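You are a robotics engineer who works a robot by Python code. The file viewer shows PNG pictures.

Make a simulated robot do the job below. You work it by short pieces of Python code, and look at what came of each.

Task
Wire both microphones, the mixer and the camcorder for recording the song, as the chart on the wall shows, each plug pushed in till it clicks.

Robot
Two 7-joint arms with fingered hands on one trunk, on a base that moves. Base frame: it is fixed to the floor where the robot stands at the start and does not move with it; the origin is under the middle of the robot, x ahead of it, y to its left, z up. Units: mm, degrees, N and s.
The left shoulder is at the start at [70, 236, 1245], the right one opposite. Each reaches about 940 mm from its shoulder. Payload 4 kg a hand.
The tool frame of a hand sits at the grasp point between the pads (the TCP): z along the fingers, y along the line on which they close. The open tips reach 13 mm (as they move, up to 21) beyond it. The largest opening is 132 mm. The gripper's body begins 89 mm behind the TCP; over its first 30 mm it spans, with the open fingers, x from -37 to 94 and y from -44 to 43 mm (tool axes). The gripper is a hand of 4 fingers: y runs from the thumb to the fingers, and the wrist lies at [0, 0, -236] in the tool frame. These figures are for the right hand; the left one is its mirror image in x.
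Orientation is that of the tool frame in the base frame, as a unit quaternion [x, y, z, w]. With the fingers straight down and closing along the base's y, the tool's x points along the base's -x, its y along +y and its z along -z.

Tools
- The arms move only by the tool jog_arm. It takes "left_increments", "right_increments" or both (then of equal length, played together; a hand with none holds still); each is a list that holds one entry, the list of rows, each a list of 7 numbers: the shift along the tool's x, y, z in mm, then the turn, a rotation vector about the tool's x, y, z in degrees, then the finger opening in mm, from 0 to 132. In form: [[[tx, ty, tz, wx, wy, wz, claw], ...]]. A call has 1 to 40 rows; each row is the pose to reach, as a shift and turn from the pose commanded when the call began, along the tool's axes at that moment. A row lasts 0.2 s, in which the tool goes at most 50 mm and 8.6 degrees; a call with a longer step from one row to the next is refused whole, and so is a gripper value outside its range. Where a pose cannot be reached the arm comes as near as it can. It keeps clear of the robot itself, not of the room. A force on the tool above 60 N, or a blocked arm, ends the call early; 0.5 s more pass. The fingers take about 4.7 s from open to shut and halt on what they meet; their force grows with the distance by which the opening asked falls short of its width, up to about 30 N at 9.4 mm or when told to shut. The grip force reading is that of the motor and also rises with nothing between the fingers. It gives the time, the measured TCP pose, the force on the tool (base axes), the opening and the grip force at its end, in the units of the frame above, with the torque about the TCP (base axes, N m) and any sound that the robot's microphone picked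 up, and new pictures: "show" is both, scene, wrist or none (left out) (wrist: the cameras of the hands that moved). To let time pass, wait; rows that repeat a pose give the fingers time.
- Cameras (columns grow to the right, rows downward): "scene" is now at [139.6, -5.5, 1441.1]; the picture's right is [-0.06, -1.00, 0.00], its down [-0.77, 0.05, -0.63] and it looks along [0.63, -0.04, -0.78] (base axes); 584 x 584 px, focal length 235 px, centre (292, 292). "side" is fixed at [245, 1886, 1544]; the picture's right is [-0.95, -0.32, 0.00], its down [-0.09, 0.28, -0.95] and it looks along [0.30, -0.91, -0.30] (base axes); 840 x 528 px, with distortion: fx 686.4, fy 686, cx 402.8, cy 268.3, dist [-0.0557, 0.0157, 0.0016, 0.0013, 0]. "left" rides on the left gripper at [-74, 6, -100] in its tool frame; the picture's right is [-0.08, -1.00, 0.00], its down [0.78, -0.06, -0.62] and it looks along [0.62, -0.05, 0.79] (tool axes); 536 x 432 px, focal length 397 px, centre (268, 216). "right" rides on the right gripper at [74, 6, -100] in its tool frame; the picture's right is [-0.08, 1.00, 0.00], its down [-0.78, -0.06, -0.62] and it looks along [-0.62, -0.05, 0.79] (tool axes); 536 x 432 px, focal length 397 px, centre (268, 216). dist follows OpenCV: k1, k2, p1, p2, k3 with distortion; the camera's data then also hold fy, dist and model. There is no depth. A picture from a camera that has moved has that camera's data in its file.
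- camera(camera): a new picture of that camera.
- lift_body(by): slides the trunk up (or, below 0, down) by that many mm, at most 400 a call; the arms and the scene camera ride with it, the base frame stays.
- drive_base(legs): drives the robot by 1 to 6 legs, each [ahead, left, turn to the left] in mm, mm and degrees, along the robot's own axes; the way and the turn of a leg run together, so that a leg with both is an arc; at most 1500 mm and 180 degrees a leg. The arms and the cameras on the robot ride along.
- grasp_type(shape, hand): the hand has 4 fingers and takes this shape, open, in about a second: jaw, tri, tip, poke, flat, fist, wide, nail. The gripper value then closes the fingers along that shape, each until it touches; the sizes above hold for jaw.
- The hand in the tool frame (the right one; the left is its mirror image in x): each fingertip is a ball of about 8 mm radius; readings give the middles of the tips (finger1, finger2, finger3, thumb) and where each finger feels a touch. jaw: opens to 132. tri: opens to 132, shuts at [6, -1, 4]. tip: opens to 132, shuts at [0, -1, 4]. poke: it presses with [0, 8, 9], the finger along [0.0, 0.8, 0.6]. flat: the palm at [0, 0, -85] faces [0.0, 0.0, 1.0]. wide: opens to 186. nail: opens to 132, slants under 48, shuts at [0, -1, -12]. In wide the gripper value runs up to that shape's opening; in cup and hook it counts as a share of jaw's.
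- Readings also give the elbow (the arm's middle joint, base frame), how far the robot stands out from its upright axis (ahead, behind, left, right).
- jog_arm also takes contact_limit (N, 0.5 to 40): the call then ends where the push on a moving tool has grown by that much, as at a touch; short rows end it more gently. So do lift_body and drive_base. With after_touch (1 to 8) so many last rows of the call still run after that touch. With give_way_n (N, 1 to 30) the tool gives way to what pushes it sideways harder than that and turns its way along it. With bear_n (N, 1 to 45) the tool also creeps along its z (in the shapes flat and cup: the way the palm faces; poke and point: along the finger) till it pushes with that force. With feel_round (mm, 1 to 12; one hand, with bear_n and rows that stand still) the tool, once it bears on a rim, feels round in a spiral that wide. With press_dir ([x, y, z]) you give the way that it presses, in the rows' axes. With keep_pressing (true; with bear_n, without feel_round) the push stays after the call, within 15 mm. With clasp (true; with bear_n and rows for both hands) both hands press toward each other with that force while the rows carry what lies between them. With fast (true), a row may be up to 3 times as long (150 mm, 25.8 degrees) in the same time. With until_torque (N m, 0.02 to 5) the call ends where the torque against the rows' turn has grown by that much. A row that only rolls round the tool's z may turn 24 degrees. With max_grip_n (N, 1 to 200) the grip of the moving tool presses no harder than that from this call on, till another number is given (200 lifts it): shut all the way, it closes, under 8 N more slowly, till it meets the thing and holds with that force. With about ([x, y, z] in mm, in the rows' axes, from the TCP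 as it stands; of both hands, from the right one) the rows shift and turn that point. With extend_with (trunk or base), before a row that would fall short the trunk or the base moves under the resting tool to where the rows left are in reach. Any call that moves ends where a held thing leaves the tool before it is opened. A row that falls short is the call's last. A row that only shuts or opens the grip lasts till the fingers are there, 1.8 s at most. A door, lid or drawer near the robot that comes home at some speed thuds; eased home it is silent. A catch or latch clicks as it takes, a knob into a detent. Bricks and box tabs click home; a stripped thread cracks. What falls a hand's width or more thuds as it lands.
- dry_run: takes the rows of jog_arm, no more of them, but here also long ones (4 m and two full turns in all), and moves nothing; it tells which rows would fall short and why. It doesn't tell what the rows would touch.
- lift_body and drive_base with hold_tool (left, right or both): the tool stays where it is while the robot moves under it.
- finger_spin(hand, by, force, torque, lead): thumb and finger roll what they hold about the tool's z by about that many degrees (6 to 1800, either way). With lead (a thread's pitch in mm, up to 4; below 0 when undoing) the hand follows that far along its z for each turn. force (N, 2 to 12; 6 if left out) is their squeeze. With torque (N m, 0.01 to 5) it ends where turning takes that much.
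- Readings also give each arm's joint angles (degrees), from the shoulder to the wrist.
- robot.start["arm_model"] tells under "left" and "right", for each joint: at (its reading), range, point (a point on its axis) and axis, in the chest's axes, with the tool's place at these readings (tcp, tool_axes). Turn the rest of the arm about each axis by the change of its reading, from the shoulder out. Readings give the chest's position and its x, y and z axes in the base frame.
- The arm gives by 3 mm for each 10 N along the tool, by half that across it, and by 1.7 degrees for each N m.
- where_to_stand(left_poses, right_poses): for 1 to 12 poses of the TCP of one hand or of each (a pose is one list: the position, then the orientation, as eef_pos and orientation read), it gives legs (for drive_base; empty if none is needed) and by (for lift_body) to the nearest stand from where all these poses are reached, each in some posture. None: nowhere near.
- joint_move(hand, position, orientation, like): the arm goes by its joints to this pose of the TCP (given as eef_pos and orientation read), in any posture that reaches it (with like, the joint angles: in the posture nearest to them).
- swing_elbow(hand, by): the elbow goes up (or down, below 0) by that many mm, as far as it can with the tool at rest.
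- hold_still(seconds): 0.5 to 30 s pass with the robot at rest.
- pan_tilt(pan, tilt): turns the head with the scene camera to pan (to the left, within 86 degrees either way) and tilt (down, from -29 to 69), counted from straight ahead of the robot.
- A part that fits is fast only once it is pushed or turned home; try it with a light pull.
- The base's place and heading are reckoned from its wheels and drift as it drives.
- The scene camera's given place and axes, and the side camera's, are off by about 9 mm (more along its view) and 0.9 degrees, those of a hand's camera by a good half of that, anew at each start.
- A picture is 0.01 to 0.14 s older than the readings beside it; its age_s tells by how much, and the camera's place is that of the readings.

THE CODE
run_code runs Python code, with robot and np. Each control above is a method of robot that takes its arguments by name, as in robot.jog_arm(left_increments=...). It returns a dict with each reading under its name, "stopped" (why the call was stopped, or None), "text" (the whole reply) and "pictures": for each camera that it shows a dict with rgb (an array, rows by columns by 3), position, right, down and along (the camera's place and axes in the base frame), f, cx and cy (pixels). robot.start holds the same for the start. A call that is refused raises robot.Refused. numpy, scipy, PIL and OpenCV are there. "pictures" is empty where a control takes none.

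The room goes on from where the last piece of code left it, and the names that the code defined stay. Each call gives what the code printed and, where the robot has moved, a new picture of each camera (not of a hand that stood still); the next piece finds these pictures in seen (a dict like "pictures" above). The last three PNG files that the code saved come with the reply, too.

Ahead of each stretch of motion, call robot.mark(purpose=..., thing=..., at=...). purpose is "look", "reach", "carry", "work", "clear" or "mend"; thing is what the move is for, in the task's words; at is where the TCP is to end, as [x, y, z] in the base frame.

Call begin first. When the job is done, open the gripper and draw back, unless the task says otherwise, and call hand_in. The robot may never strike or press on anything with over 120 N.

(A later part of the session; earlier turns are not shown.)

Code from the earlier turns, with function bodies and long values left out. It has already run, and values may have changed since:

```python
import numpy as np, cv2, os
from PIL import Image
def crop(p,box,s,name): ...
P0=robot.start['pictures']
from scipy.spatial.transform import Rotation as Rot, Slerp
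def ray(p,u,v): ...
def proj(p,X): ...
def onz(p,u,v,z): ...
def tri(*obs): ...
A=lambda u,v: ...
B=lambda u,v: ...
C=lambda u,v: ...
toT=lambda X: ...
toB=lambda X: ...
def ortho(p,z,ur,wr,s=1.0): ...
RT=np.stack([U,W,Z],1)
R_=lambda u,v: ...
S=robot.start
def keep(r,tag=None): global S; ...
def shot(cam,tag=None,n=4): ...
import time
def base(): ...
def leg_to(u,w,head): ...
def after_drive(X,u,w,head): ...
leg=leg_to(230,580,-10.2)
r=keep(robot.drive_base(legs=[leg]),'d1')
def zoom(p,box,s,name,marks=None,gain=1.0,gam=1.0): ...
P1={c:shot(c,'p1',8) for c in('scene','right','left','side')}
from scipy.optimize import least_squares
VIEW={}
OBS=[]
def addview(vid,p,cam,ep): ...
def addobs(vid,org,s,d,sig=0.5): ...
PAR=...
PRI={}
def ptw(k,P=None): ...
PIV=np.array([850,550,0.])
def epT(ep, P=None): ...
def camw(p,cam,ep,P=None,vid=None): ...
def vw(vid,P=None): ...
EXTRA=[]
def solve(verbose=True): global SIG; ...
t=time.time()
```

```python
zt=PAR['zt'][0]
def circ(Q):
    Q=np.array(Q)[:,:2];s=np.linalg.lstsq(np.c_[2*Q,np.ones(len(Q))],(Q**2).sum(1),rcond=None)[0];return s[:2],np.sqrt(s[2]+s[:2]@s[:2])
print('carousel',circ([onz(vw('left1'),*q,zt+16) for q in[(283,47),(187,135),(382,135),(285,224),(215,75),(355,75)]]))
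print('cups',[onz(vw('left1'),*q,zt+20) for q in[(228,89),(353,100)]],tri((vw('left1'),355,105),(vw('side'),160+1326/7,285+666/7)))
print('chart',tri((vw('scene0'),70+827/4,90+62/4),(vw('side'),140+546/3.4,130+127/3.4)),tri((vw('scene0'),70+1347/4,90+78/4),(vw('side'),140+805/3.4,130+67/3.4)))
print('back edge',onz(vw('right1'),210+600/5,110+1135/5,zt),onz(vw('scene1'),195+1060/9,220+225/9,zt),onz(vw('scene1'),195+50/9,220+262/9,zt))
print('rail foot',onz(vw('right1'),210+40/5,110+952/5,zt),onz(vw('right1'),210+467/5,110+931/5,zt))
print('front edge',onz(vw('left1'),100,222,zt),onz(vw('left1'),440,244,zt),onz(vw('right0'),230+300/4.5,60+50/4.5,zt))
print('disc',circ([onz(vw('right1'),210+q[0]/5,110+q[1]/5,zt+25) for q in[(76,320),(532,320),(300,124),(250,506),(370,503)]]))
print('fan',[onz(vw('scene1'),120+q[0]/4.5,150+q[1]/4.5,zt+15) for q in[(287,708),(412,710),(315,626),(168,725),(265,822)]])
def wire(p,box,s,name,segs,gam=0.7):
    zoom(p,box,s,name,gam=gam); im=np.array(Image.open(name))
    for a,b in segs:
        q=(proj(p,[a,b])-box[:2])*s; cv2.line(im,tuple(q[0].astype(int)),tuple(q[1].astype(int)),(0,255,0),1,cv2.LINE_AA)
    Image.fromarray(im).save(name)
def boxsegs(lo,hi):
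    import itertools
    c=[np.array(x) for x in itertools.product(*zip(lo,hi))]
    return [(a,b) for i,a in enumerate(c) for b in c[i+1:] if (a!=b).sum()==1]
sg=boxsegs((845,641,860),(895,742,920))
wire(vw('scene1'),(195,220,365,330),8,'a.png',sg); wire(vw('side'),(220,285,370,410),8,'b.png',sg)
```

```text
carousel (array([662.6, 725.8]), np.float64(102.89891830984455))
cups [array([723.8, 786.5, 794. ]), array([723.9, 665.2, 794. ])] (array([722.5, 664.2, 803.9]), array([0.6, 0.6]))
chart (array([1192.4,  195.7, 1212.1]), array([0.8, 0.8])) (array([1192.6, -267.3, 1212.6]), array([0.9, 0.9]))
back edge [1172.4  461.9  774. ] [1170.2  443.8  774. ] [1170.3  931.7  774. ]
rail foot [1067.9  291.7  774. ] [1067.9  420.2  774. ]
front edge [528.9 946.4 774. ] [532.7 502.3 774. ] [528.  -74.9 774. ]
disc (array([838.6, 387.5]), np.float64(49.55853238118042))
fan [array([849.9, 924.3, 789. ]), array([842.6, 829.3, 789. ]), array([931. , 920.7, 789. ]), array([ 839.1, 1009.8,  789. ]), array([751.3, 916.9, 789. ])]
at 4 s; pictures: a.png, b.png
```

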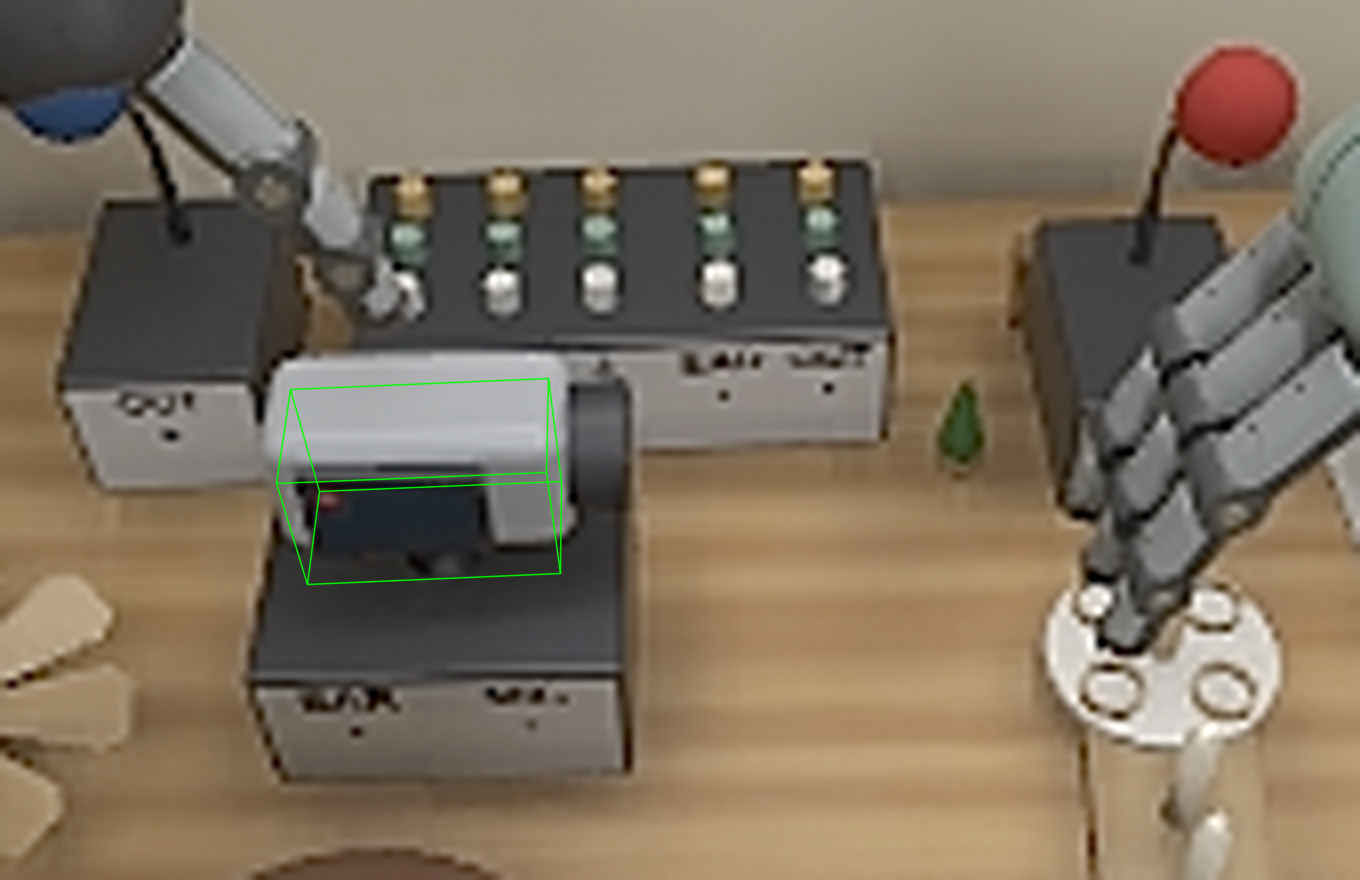

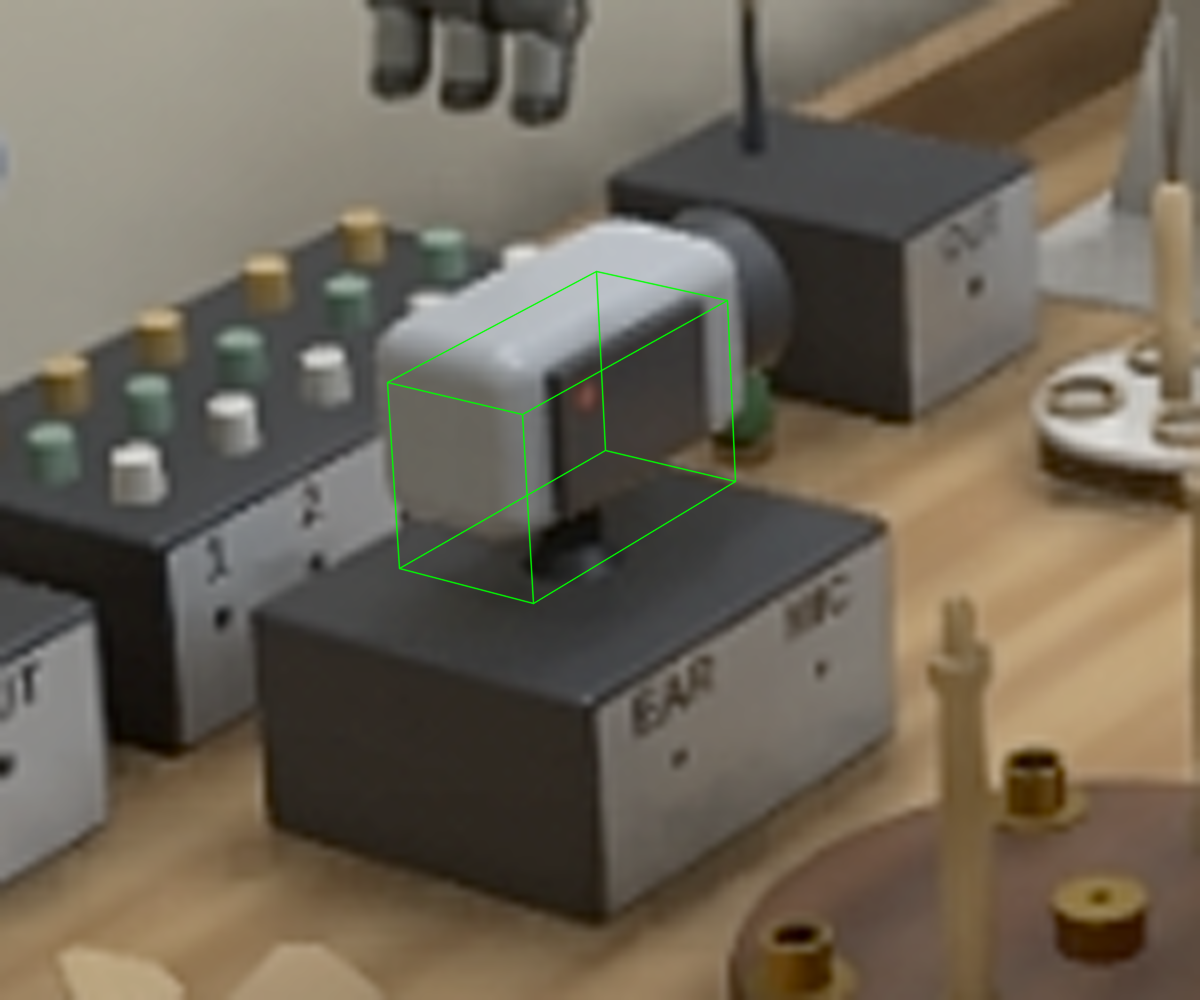

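```python
from scipy.interpolate import PchipInterpolator, CubicSpline
EP=1
def pose(h,st=None,ep=None):
    st=st or S; Re,te=epT(EP if ep is None else ep)
    return Re@toT(st[h+'_eef_pos'])+te, Re@RT.T@Rot.from_quat(st[h+'_orientation']).as_matrix()
def nomB(X):
    Re,te=epT(EP); return toB(Re.T@(np.array(X,float)-te))
def rot(ax,deg): 
    ax=np.array(ax,float); return Rot.from_rotvec(ax/np.linalg.norm(ax)*deg,degrees=True).as_matrix()
def Rdown(yaw): # tool x along yaw, z down
    a=np.radians(yaw);x=np.array([np.cos(a),np.sin(a),0]);z=np.array([0,0,-1.]);return np.stack([x,np.cross(z,x),z],1)
def mark(purpose,thing,X): robot.mark(purpose=purpose,thing=thing,at=[float(v) for v in nomB(X)])
CLAW={'left':132.,'right':132.}
def dense(h,wps,start=None,n=600):
    p0,R0=start or pose(h)
    ps=[p0];Rs=[R0];gs=[CLAW[h]]
    for w in wps:
        ps.append(ps[-1] if w[0] is None else np.array(w[0],float));Rs.append(Rs[-1] if len(w)<2 or w[1] is None else w[1]);gs.append(gs[-1] if len(w)<3 or w[2] is None else w[2])
    rv=[Rot.from_matrix(Rs[i].T@Rs[i+1]).as_rotvec(degrees=True) for i in range(len(wps))]
    L=np.r_[0,np.cumsum([max(np.linalg.norm(ps[i+1]-ps[i]),4*np.linalg.norm(rv[i]),.01) for i in range(len(wps))])]
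    s=np.linspace(0,L[-1],n);Pp=PchipInterpolator(L,np.array(ps))(s)
    Rr=Slerp(L,Rot.from_matrix(Rs))(s); g=np.array(gs)[np.clip(np.searchsorted(L,s),1,len(wps))]
    return p0,R0,Pp,Rr,g
def mkrows(d,N,ramp=0.3):
    p0,R0,Pp,Rr,g=d;n=len(Pp)
    c=np.r_[0,np.cumsum(np.maximum(np.linalg.norm(np.diff(Pp,axis=0),axis=1),4*np.degrees((Rr[:-1].inv()*Rr[1:]).magnitude()))+1e-9)]
    t=np.linspace(0,1,1001);v=np.clip(np.minimum(t,1-t)/max(ramp,1e-3),0,1);v=np.sin(v*np.pi/2)**1.0;f=np.cumsum(v);f/=f[-1]
    idx=np.interp(np.interp(np.arange(1,N+1)/N,t,f)*c[-1],c,np.arange(n));rows=[]
    Ri=Slerp(np.arange(n),Rr)(idx)
    for k,i in enumerate(idx):
        p=np.array([np.interp(i,np.arange(n),Pp[:,a]) for a in range(3)])
        rows.append([*(R0.T@(p-p0)),*(Rot.from_matrix(R0).inv()*Ri[k]).as_rotvec(degrees=True),g[int(round(i))]])
    return np.array(rows,float)
def steps(rows):
    r=np.vstack([np.zeros(7),rows]);R=Rot.from_rotvec(r[:,3:6],degrees=True)
    return np.linalg.norm(np.diff(r[:,:3],axis=0),axis=1).max(),np.degrees((R[:-1].inv()*R[1:]).magnitude()).max()
def plan(left=None,right=None,v=200,w=41,nmin=2,ramp=0.3,hold=0):
    D={h:dense(h,x) for h,x in(('left',left),('right',right)) if x}
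    for N in range(nmin,41-hold):
        rows={h:mkrows(d,N,ramp) for h,d in D.items()}
        if all(steps(r)[0]<=v*.2 and steps(r)[1]<=w*.2 for r in rows.values()): break
    else: print('note: 40 rows, steps',[steps(r) for r in rows.values()])
    return {h+'_increments':[r.tolist()+[r[-1].tolist()]*hold] for h,r in rows.items()}
def brief(r,hs=('left','right')):
    print('t',r.get('clock'),'stopped:',r['stopped'],{k:v for k,v in r.items() if k not in robot.start and not k.endswith('elbow')})
    for h in hs:
        p,R=pose(h);print(' ',h,p,'F',toT(S[h+'_wrist_force']),'T',(toT(S[h+'_torque'])*1000).round(),'open',S[h+'_gripper_width'],'grip',S[h+'_grasp_force'],'q',S[h+'_joint angles'])
def go(left=None,right=None,v=200,w=41,nmin=2,ramp=0.3,hold=0,dry=False,check=True,tag=None,**kw):
    a=plan(left,right,v,w,nmin,ramp,hold)
    if dry: print(robot.dry_run(**a)['text']); return a
    if check:
        t=robot.dry_run(**a)['text']
        if t!=DRYOK and 'short' in t.replace('no row','').replace('none falls short',''): raise RuntimeError(t)
    r=keep(robot.jog_arm(**a,**kw),tag)
    for k,x in a.items(): CLAW[k.split('_')[0]]=x[0][-1][6]
    brief(r,[k.split('_')[0] for k in a]); return r
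print(pose('left'),pose('right'))
Rc=Rdown(-91.4)
a=go(left=[([845,705,1040],Rdown(-95),92),([868,696,985],Rc,92)],dry=True); print(len(a['left_increments'][0]))
print(robot.dry_run(**a))
```

```text
(array([ 783.6,  749.5, 1072.2]), array([[-1., -0., -0.],
       [-0.,  1., -0.],
       [ 0., -0., -1.]])) (array([ 677.4,  397.8, 1069.1]), array([[-1., -0., -0.],
       [-0.,  1., -0.],
       [ 0., -0., -1.]]))
every row is in reach
left fingertips at the last pose, as now bent (base frame): [[906.0, 569.0, 981.0], [901.0, 547.0, 981.0], [897.0, 524.0, 981.0], [1049.0, 518.0, 982.0]]
16
{'stopped': None, 'text': 'every row is in reach\nleft fingertips at the last pose, as now bent (base frame): [[906.0, 569.0, 981.0], [901.0, 547.0, 981.0], [897.0, 524.0, 981.0], [1049.0, 518.0, 982.0]]', 'every row is in reach': '', 'left fingertips at the last pose, as now bent (base frame)': [[906.0, 569.0, 981.0], [901.0, 547.0, 981.0], [897.0, 524.0, 981.0], [1049.0, 518.0, 982.0]], 'pictures': {}}
at 4 s; pictures: scene, side
```

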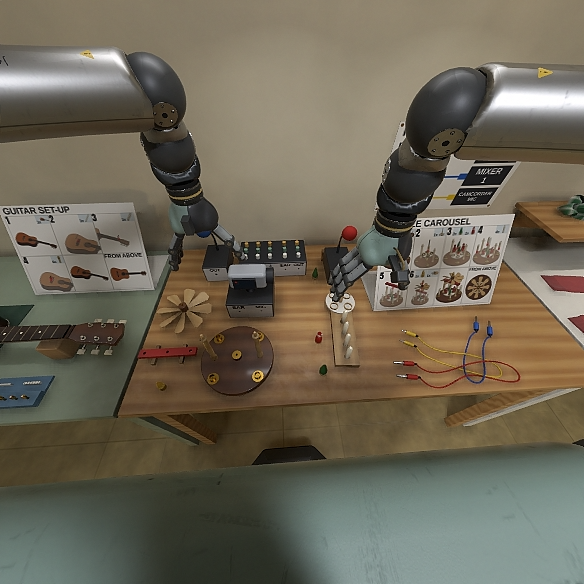

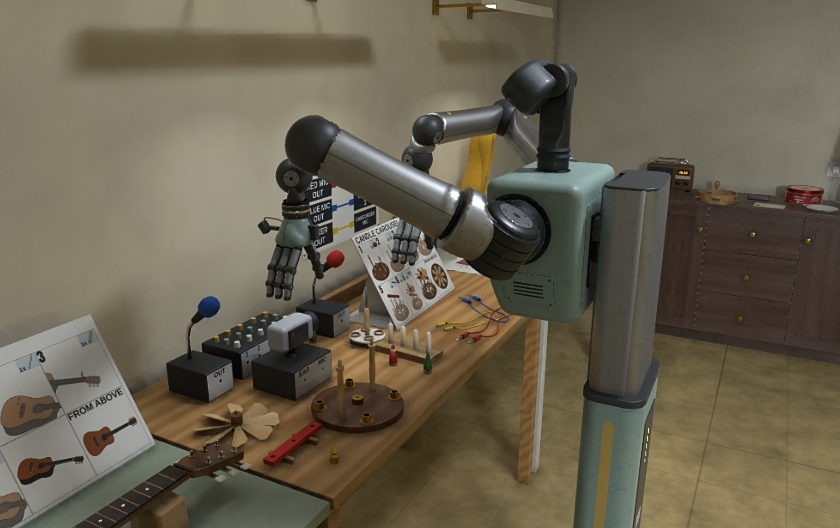

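```python
def go(left=None,right=None,v=200,w=41,nmin=2,ramp=0.3,hold=0,dry=False,check=True,tag=None,**kw):
    a=plan(left,right,v,w,nmin,ramp,hold)
    if dry: print(robot.dry_run(**a)['text'].split('\n')[:3]); return a
    if check:
        t=robot.dry_run(**a)['text']
        if 'every row is in reach' not in t: raise RuntimeError(t)
    r=keep(robot.jog_arm(**a,**kw),tag)
    for k,x in a.items(): CLAW[k.split('_')[0]]=x[0][-1][6]
    brief(r,[k.split('_')[0] for k in a]); return r
go(left=[([845,705,1040],Rdown(-95),92),([868,696,985],Rc,92),([868,696,903],Rc,92)],dry=True)
mark('reach','camcorder',[868,696,903])
r=go(left=[([845,705,1040],Rdown(-95),92),([868,696,985],Rc,92)]);print(r['text'])
P2={c:shot(c,'p2') for c in('scene','left')}
zoom(P2['left'],(0,0,536,432),2.5,'a.png',gam=0.7)
```

```text
['every row is in reach', 'left fingertips at the last pose, as now bent (base frame): [[906.0, 569.0, 899.0], [901.0, 547.0, 899.0], [897.0, 524.0, 899.0], [1049.0, 518.0, 900.0]]']
t 8.2 stopped: None {"left joints allow a turn about the tool's z of": [150.0, -210.0]}
  left [866.8 695.9 987.6] F [-0.8  0.6  0.3] T [-10.  -2.  10.] open 91.6 grip 0.0 q [111.8, 10.2, -122.9, 69.0, -70.6, 30.1, -34.3]
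clock: 8.2
left_eef_pos: [974.3, 532.0, 987.6]
left_orientation: [-0.635, 0.773, 0.002, -0.001]
left_wrist_force: [-0.7, 0.7, 0.3]
left_torque: [-0.01, 0.0, 0.01]
left_gripper_width: 91.6
left_grasp_force: 0.0
left_shape: jaw
left_fingertips: [[-22.7, 54.1, 4.7], [0.5, 54.4, 4.7], [23.6, 54.2, 5.1], [-0.5, -54.9, 2.8]]
left_joint angles: [111.8, 10.2, -122.9, 69.0, -70.6, 30.1, -34.3]
left_elbow: [765.0, 732.2, 1359.5]
right_eef_pos: [737.1, 268.8, 1069.7]
right_orientation: [0.081, 0.997, 0.0, -0.001]
right_wrist_force: [1.1, 0.4, -0.4]
right_torque: [0.05, -0.02, 0.01]
right_gripper_width: 132.0
right_grasp_force: 0.0
right_shape: jaw
right_fingertips: [[22.8, 73.8, 5.7], [-0.1, 73.8, 4.6], [-23.0, 73.7, 4.8], [-0.4, -75.0, 3.8]]
right_joint angles: [123.5, 41.8, -105.6, 121.0, -83.7, 24.8, 77.1]
right_elbow: [557.2, 41.7, 1394.1]
left joints allow a turn about the tool's z of: [150.0, -210.0]
trunk travel left (down, up): [-725.0, 215.0]
robot x, y, heading: [328.3, 527.1, -9.4]
stands out: [718.0, 288.0, 354.0, 519.0]
chest position: [330.9, 524.5, 1246.6]
chest axes: [[0.9873, -0.159, -0.004], [0.159, 0.9873, 0.0006], [0.0038, -0.0012, 1.0]]
head pan, tilt: [-3.5, 50.6]
at 8 s; pictures: scene, left, side, a.png
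```

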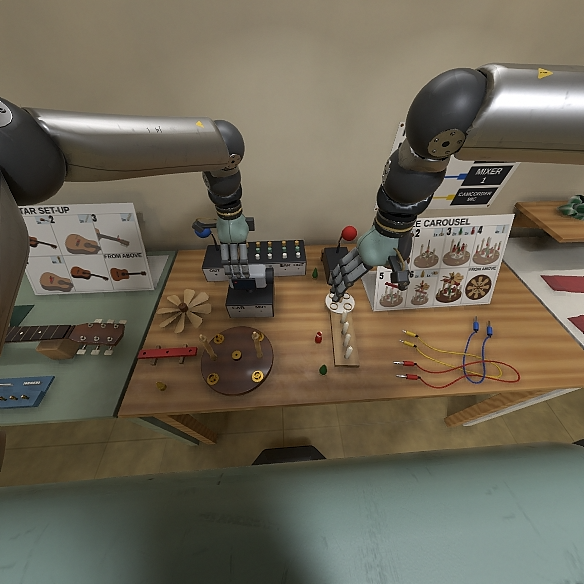

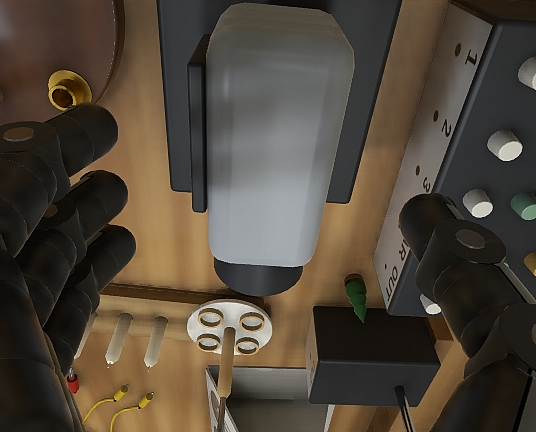

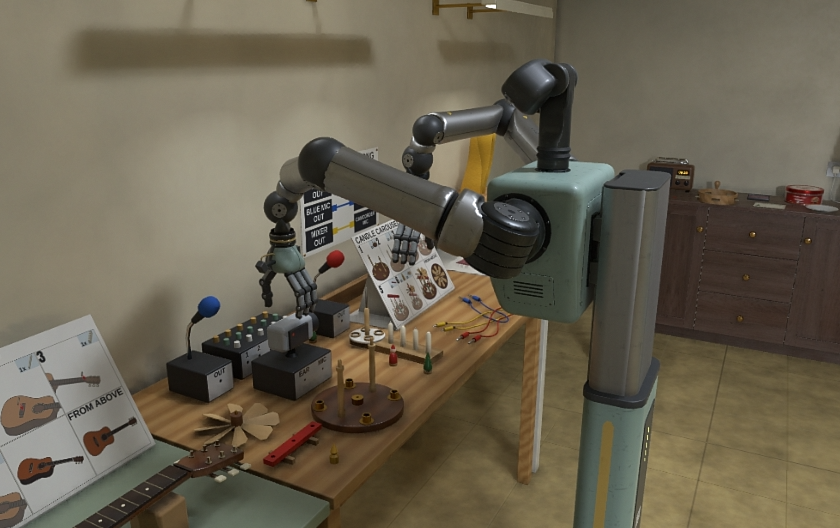

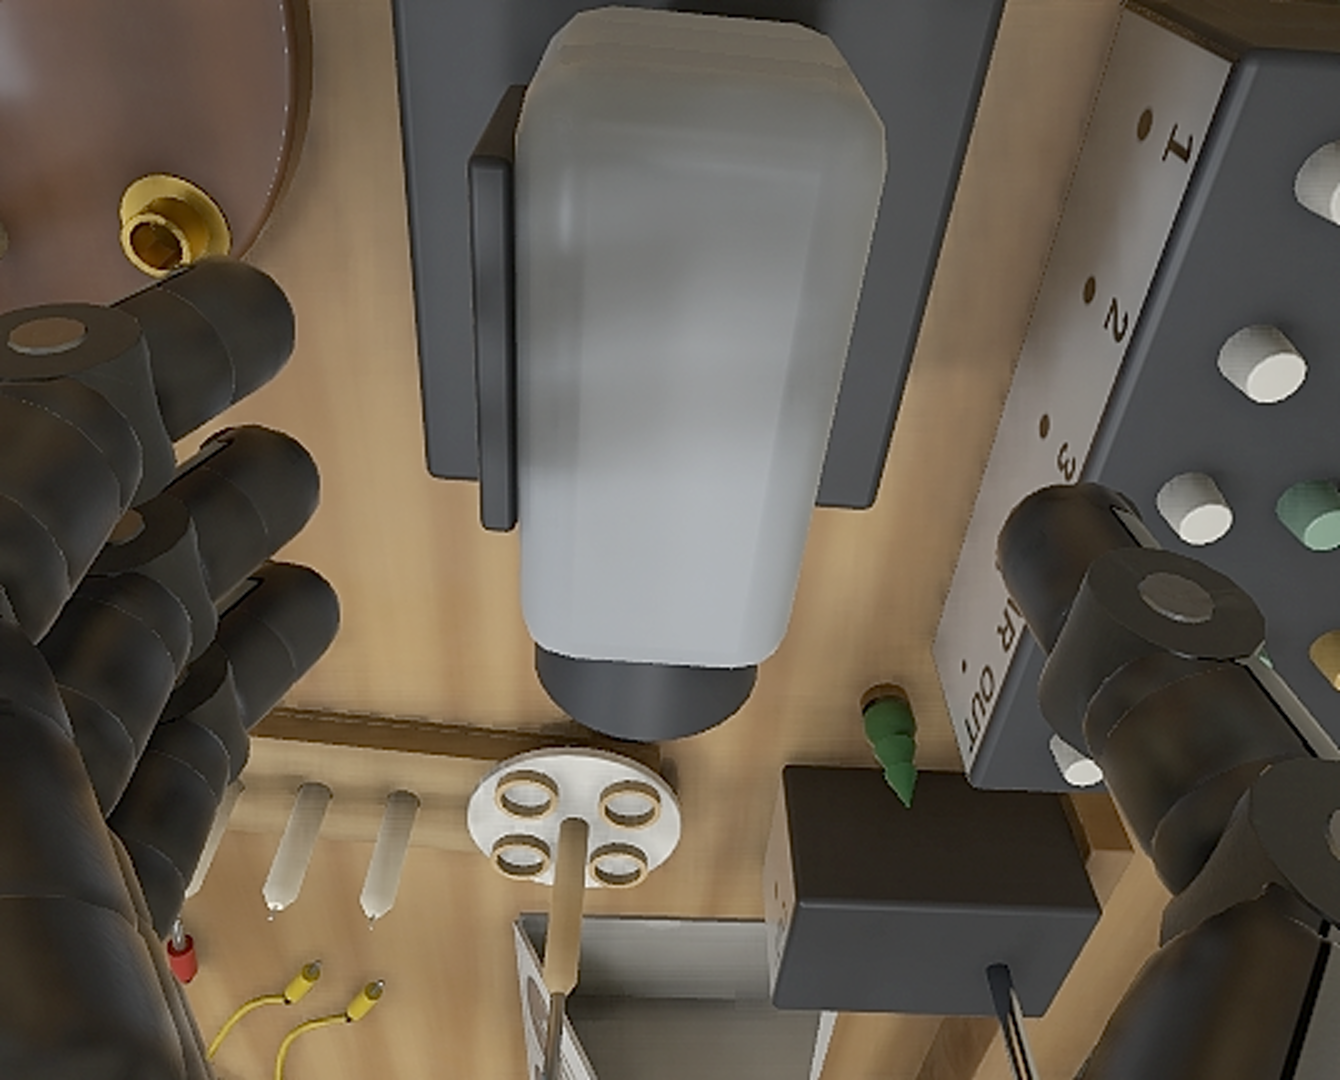

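```python
addview('left2',P2['left'],'left',1)
addobs('left2',(0,0),2.5,{'mx.s1':(1144,124.5),'mx.s2':(1089,291),'mx.s3':(1044.5,427),'mx.sOUT':(963.5,666),'mx.FLb':(1124,3,2),'mx.FRb':(932,647,2),'mx.FRt':(971,791,2),'kw2':(1274,376),'kw3':(1204,523),'tree2':(909,806),'rm.FLb':(783,765),'rm.FLt':(796,901),'rm.BLt':(1102,909),'rm.FRt':(772,1008),'rm.BRt':(1045,1016),'rm.s':(778,888),'cc.FRt':(427,478,2),'cc.BRt':(877,511,2),'candle4':(372,921),'candle3':(273,914),'ya.mid':(364,1002),'yb.mid':(302,984),'rB.mid':(183,958)},0.5)
solve()
def show(ks):
    for k in ks: print(k,PAR[k].round(2).tolist(),SIG[k])
show(['zt','hs','H','bm','mx','cc','rm','m:left','m:right','o:mxs1','o:mxs3','o:mxsOUT','ep1'])
v=vw('left2')
print([onz(v,a/2.5,b/2.5,z) for a,b,z in[(470,160,930),(482,528,930),(517,200,928),(521,600,928),(884,170,928),(792,630,928)]])
print(pose('left'))
```

```text
scene0 rms 0.51 [('cc.sMIC', array([ 2.4, -0.8]))]
scene1 rms 0.28 []
right0 rms 0.08 []
right1 rms 0.20 []
left1 rms 0.11 []
side rms 0.31 [('signBL', array([1.9, 0.1]))]
left2 rms 0.59 [('mx.FRb', array([-0.8,  1.6])), ('cc.BRt', array([-1.9, -0.1]))]
zt [778.39] [3.3]
hs [37.69] [0.4]
H [71.77] [0.5]
bm [975.63, 819.93, -0.04] [2.9 2.8 0.5]
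mx [987.47, 609.12, 0.21] [2.5 2.3 0.2]
cc [803.43, 685.51, -1.48] [2.2 2.2 0.3]
rm [934.81, 363.77, 0.37] [2.2 2.  0.3]
m:left [2.46, -7.73, -1.9, 0.05, -0.07, -0.41] [1.2 2.1 2.4 0.1 0.2 0.2]
m:right [-2.11, 4.85, 0.49, 0.19, -0.33, 0.27] [2.  2.4 2.5 0.2 0.2 0.2]
o:mxs1 [101.17] [0.7]
o:mxs3 [10.7] [0.6]
o:mxsOUT [-94.71] [0.7]
ep1 [-0.7, -2.25, -0.66] [2.  2.3 0.1]
[array([834.8, 727.4, 930. ]), array([832.3, 657. , 930. ]), array([841.4, 721. , 928. ]), array([838.9, 636.9, 928. ]), array([898.2, 729. , 928. ]), array([896.6, 632. , 928. ])]
(array([865.7, 693.7, 987.6]), array([[-0., -1., -0.],
       [-1.,  0.,  0.],
       [-0.,  0., -1.]]))
at 8 s; pictures: none, as the robot has not moved
```

```python
def toolcam(vid,h,st,P=None):
    v=vw(vid,P); Re,te=epT(VIEW[vid]['ep'],P); p=Re@toT(st[h+'_eef_pos'])+te; R=Re@RT.T@Rot.from_quat(st[h+'_orientation']).as_matrix()
    return v,p,R
v,p,R=toolcam('left2','left',S); print(proj(v,p+np.array(S['left_fingertips'])@R.T)*2.5)
S2=dict(S)
r=go(left=[([866,692,910],Rc,82)],v=110)
r=go(left=[([866,692,910],Rc,52)],nmin=1,hold=2,show='wrist');print(r['text'])
```

```text
[[ 200.2  377.3]
 [ 235.1  536.2]
 [ 267.3  661.1]
 [1069.4  596. ]]
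t 9.6 stopped: None {"left joints allow a turn about the tool's z of": [150.0, -210.0]}
  left [867.1 692.3 907.1] F [ 0.7 -0.4  0.2] T [-13.  18. -10.] open 80.8 grip 0.0 q [103.9, 9.9, -123.8, 67.9, -65.4, 23.9, -32.8]
t 10.7 stopped: None {'left_mean force': [-0.66, 0.06, 0.31], 'left_touch': [[-22.8, 30.7, 4.7], [1.0, 30.9, 5.1], [23.6, 30.9, 4.2], [0.0, -32.2, 4.2]], 'right_mean force': [0.34, -0.17, 0.03], "left joints allow a turn about the tool's z of": [150.0, -210.0]}
  left [864.3 692.1 911.5] F [0.1 0.7 0.1] T [22. 45.  0.] open 57.8 grip 26.4 q [104.2, 10.5, -123.3, 68.6, -65.5, 23.8, -32.2]
clock: 10.7
left_eef_pos: [972.7, 530.6, 911.5]
left_orientation: [-0.638, 0.77, -0.001, -0.002]
left_wrist_force: [0.2, 0.7, 0.1]
left_mean force: [-0.66, 0.06, 0.31]
left_torque: [0.03, 0.04, 0.0]
left_gripper_width: 57.8
left_grasp_force: 26.4
left_shape: jaw
left_fingertips: [[-22.5, 37.2, 5.0], [-0.3, 36.8, 4.0], [23.3, 36.8, 4.9], [0.4, -39.9, 3.8]]
left_touch: [[-22.8, 30.7, 4.7], [1.0, 30.9, 5.1], [23.6, 30.9, 4.2], [0.0, -32.2, 4.2]]
left_joint angles: [104.2, 10.5, -123.3, 68.6, -65.5, 23.8, -32.2]
left_elbow: [779.9, 734.2, 1313.8]
right_eef_pos: [737.0, 268.9, 1069.7]
right_orientation: [0.081, 0.997, 0.0, -0.001]
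right_wrist_force: [-0.8, 0.1, 0.2]
right_mean force: [0.34, -0.17, 0.03]
right_torque: [-0.02, 0.0, 0.03]
right_gripper_width: 132.0
right_grasp_force: 0.1
right_shape: jaw
right_fingertips: [[22.8, 73.8, 5.7], [-0.1, 73.8, 4.6], [-23.0, 73.7, 4.8], [-0.4, -75.0, 3.8]]
right_joint angles: [123.5, 41.8, -105.6, 120.9, -83.7, 24.7, 77.1]
right_elbow: [557.2, 41.7, 1394.1]
left joints allow a turn about the tool's z of: [150.0, -210.0]
trunk travel left (down, up): [-725.0, 215.0]
robot x, y, heading: [328.2, 527.1, -9.3]
stands out: [711.0, 288.0, 356.0, 519.0]
chest position: [330.7, 524.6, 1246.6]
chest axes: [[0.9873, -0.159, -0.0038], [0.159, 0.9873, 0.0006], [0.0037, -0.0012, 1.0]]
head pan, tilt: [-3.5, 50.6]
at 11 s; pictures: scene, left, side
```

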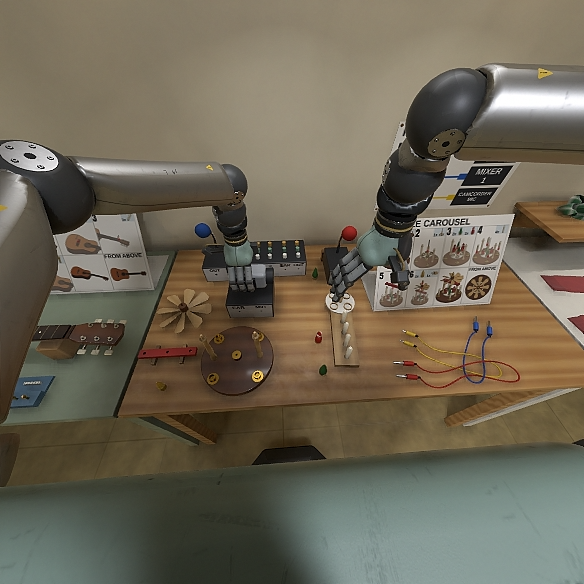

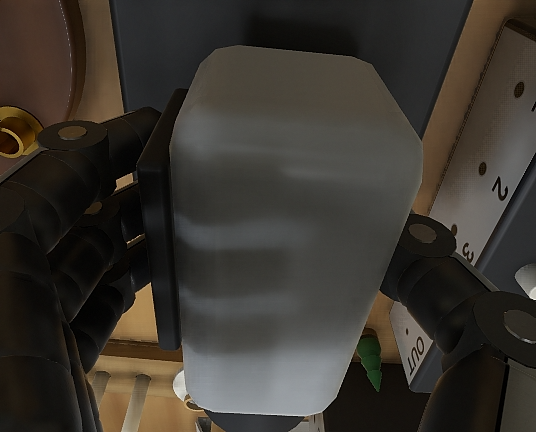

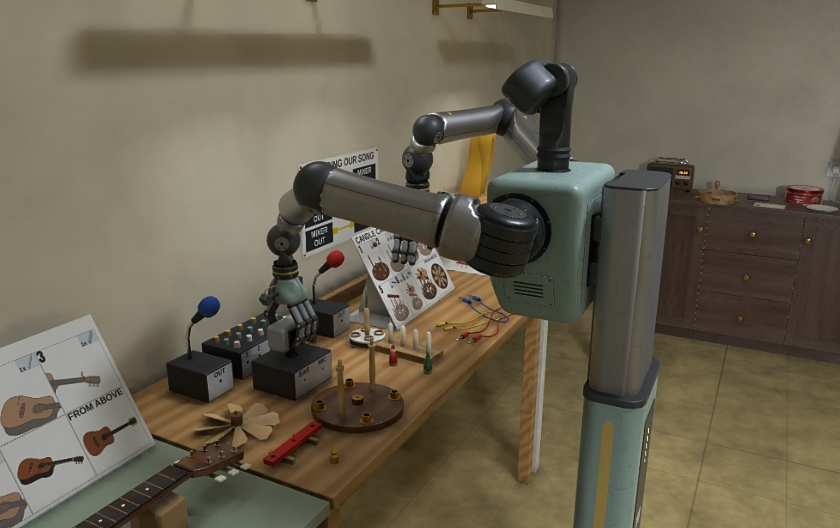

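```python
def cam_in_tool(p,h,st):
    R=Rot.from_quat(st[h+'_orientation']).as_matrix()
    return R.T@(p['position']-st[h+'_eef_pos']),R.T@np.stack([p['right'],p['down'],p['along']],1)
print(cam_in_tool(P0['left'],'left',robot.start)[0],cam_in_tool(P2['left'],'left',S2)[0],cam_in_tool(seen['left'],'left',S)[0],cam_in_tool(r['pictures']['left'],'left',S)[0])
CMD={'left':(np.array([866.,692,910.3]),Rc),'right':pose('right')}
_dense=dense
def plan(left=None,right=None,v=200,w=41,nmin=2,ramp=0.3,hold=0):
    D={h:dense(h,x,CMD[h]) for h,x in(('left',left),('right',right)) if x}
    for N in range(nmin,41-hold):
        rows={h:mkrows(d,N,ramp) for h,d in D.items()}
        if all(steps(r)[0]<=v*.2 and steps(r)[1]<=w*.2 for r in rows.values()): break
    else: print('note: 40 rows, steps',[steps(r) for r in rows.values()])
    return {h+'_increments':[r.tolist()+[r[-1].tolist()]*hold] for h,r in rows.items()}
def brief(r,hs=('left','right')):
    print('t',r.get('clock'),'stopped:',r['stopped'],{k:v for k,v in r.items() if k not in robot.start and 'joints allow' not in k and 'mean force' not in k})
    for h in hs:
        p,R=pose(h);print(' ',h,p,'cmd',CMD[h][0],'F',toT(r.get(h+'_mean force',S[h+'_wrist_force'])),'T',(toT(S[h+'_torque'])*1000).round(),'open',S[h+'_gripper_width'],'grip',S[h+'_grasp_force'],'q',S[h+'_joint angles'])
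def go(left=None,right=None,v=200,w=41,nmin=2,ramp=0.3,hold=0,dry=False,check=True,tag=None,**kw):
    a=plan(left,right,v,w,nmin,ramp,hold)
    if dry: print([l for l in robot.dry_run(**a)['text'].split('\n') if 'fingertips' not in l]); return a
    if check:
        t=robot.dry_run(**a)['text']
        if 'every row is in reach' not in t: raise RuntimeError(t)
    r=keep(robot.jog_arm(**a,**kw),tag)
    for k,x in a.items():
        h=k.split('_')[0];l=np.array(x[0][-1]);CLAW[h]=l[6];p0,R0=CMD[h]
        CMD[h]=pose(h) if (r['stopped'] or 'bear_n' in kw or 'give_way_n' in kw) else (p0+R0@l[:3],R0@Rot.from_rotvec(l[3:6],degrees=True).as_matrix())
    brief(r,[k.split('_')[0] for k in a]); return r
mark('carry','camcorder',[833,721,911])
r=go(left=[([866,692,919],Rc,40)],v=20,hold=2,contact_limit=25)
```

```text
[ -74.6    6.  -100.7] [-75.    6.3 -99.7] [ -74.5    7.1 -100.3] [ -74.5    7.1 -100.3]
t 12.0 stopped: None {'left_touch': [[-22.9, 31.0, 4.3], [0.7, 31.3, 5.4], [23.3, 32.2, 4.2], [-0.1, -32.1, 2.8]]}
  left [865.4 693.5 913.6] cmd [866. 692. 919.] F [ -0.3  -0.6 -18.2] T [ 49.   9. -10.] open 56.7 grip 30.2 q [104.5, 10.6, -123.2, 68.9, -65.9, 23.9, -32.2]
at 12 s; pictures: scene, side
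```

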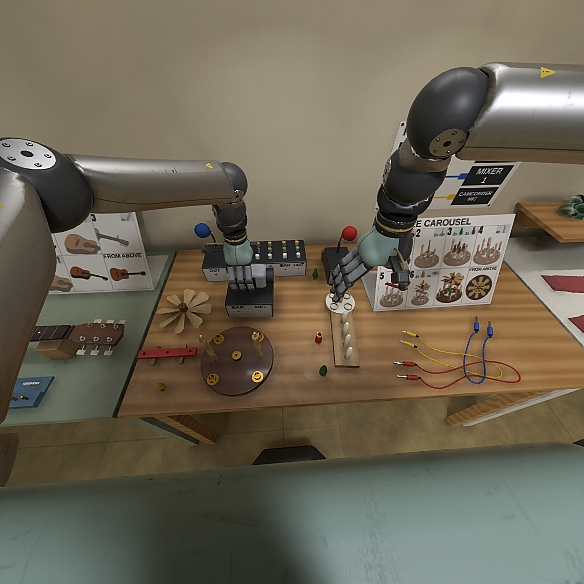

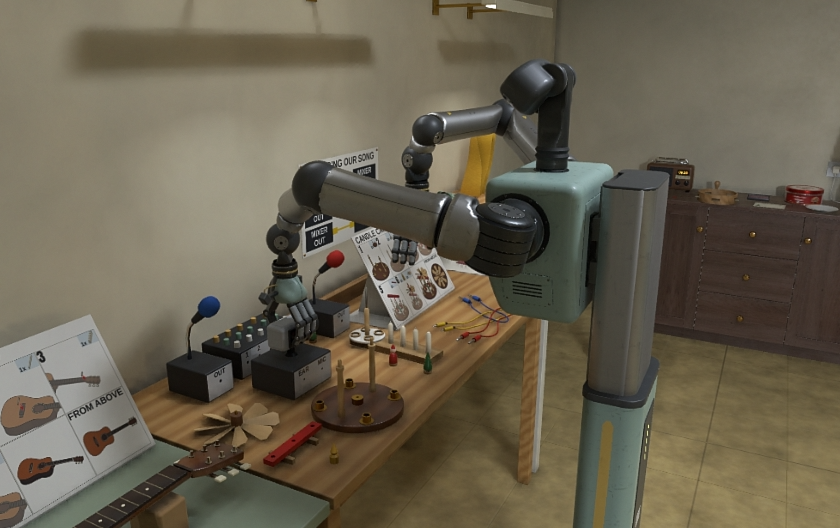

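```python
P3={c:shot(c,'p3',6) for c in('side','right','left')}
def pair(pa,pb,box,s,name,gam=0.7):
    zoom(pa,box,s,'t1.jpg',gam=gam);zoom(pb,box,s,'t2.jpg',gam=gam)
    Image.fromarray(np.hstack([np.array(Image.open('t1.jpg')),np.array(Image.open('t2.jpg'))])).save(name)
def shift(pa,pb,box):
    x0,y0,x1,y1=box;g=lambda p:cv2.cvtColor(p['rgb'],cv2.COLOR_RGB2GRAY).astype(np.float32)
    a=g(pa)[y0:y1,x0:x1];b=g(pb);m=cv2.matchTemplate(b[max(y0-25,0):y1+25,max(x0-25,0):x1+25],a,cv2.TM_CCOEFF_NORMED);_,q,_,l=cv2.minMaxLoc(m)
    M=np.array([[1,0,l[0]+max(x0-25,0)],[0,1,l[1]+max(y0-25,0)]],np.float32)
    try: q,M=cv2.findTransformECC(a,b,M,cv2.MOTION_TRANSLATION,(3,50,1e-4),None,1)
    except Exception as e: pass
    return (M[:,2]-[x0,y0]).round(2).tolist(),round(q,2)
print(shift(P1['side'],P3['side'],(288,362,335,403)),shift(P1['side'],P3['side'],(200,362,236,403)))
pair(P1['side'],P3['side'],(240,330,345,410),7,'a.png')
```

```text
([-0.6, -0.12], 0.95) ([-0.02, 0.02], 1.0)
at 12 s; pictures: a.png
```

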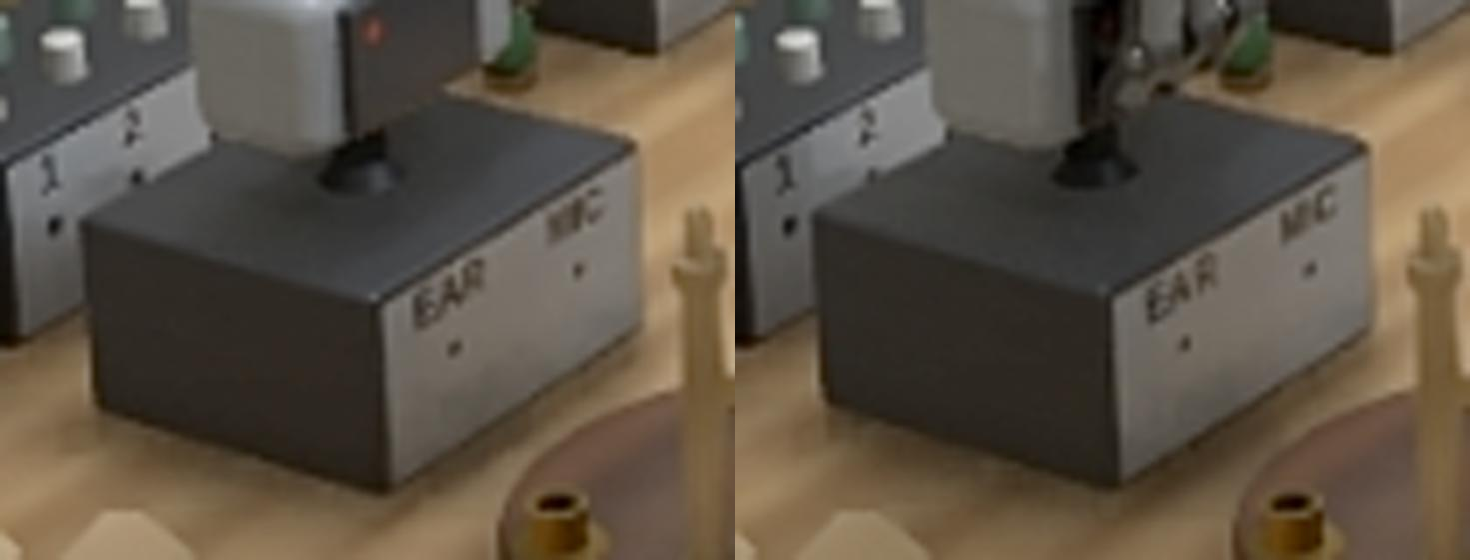

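```python
r=go(left=[([863,694,923],Rc),([836,716,923],Rc),([832.5,718.5,920],Rc),([832.5,718.5,910.5],Rc)],v=45,hold=2,show='wrist')
P4={c:shot(c,'p4',4) for c in('side','scene','left')}
pair(P1['side'],P4['side'],(240,320,370,425),6,'a.png')
pair(P1['scene'],P4['scene'],(190,250,310,370),6,'b.png')
```

```text
t 14.3 stopped: None {'left_touch': [[-23.2, 30.9, 4.8], [-0.2, 30.8, 4.2], [22.8, 31.9, 4.6], [-0.2, -32.0, 2.3]]}
  left [833.9 722.2 917.3] cmd [832.5 718.5 910.5] F [ 3.3  5.9 -5.7] T [-22. 291.   0.] open 56.7 grip 30.2 q [106.8, 18.2, -121.9, 80.9, -65.9, 19.6, -29.0]
at 14 s; pictures: scene, left, side, a.png, b.png
```

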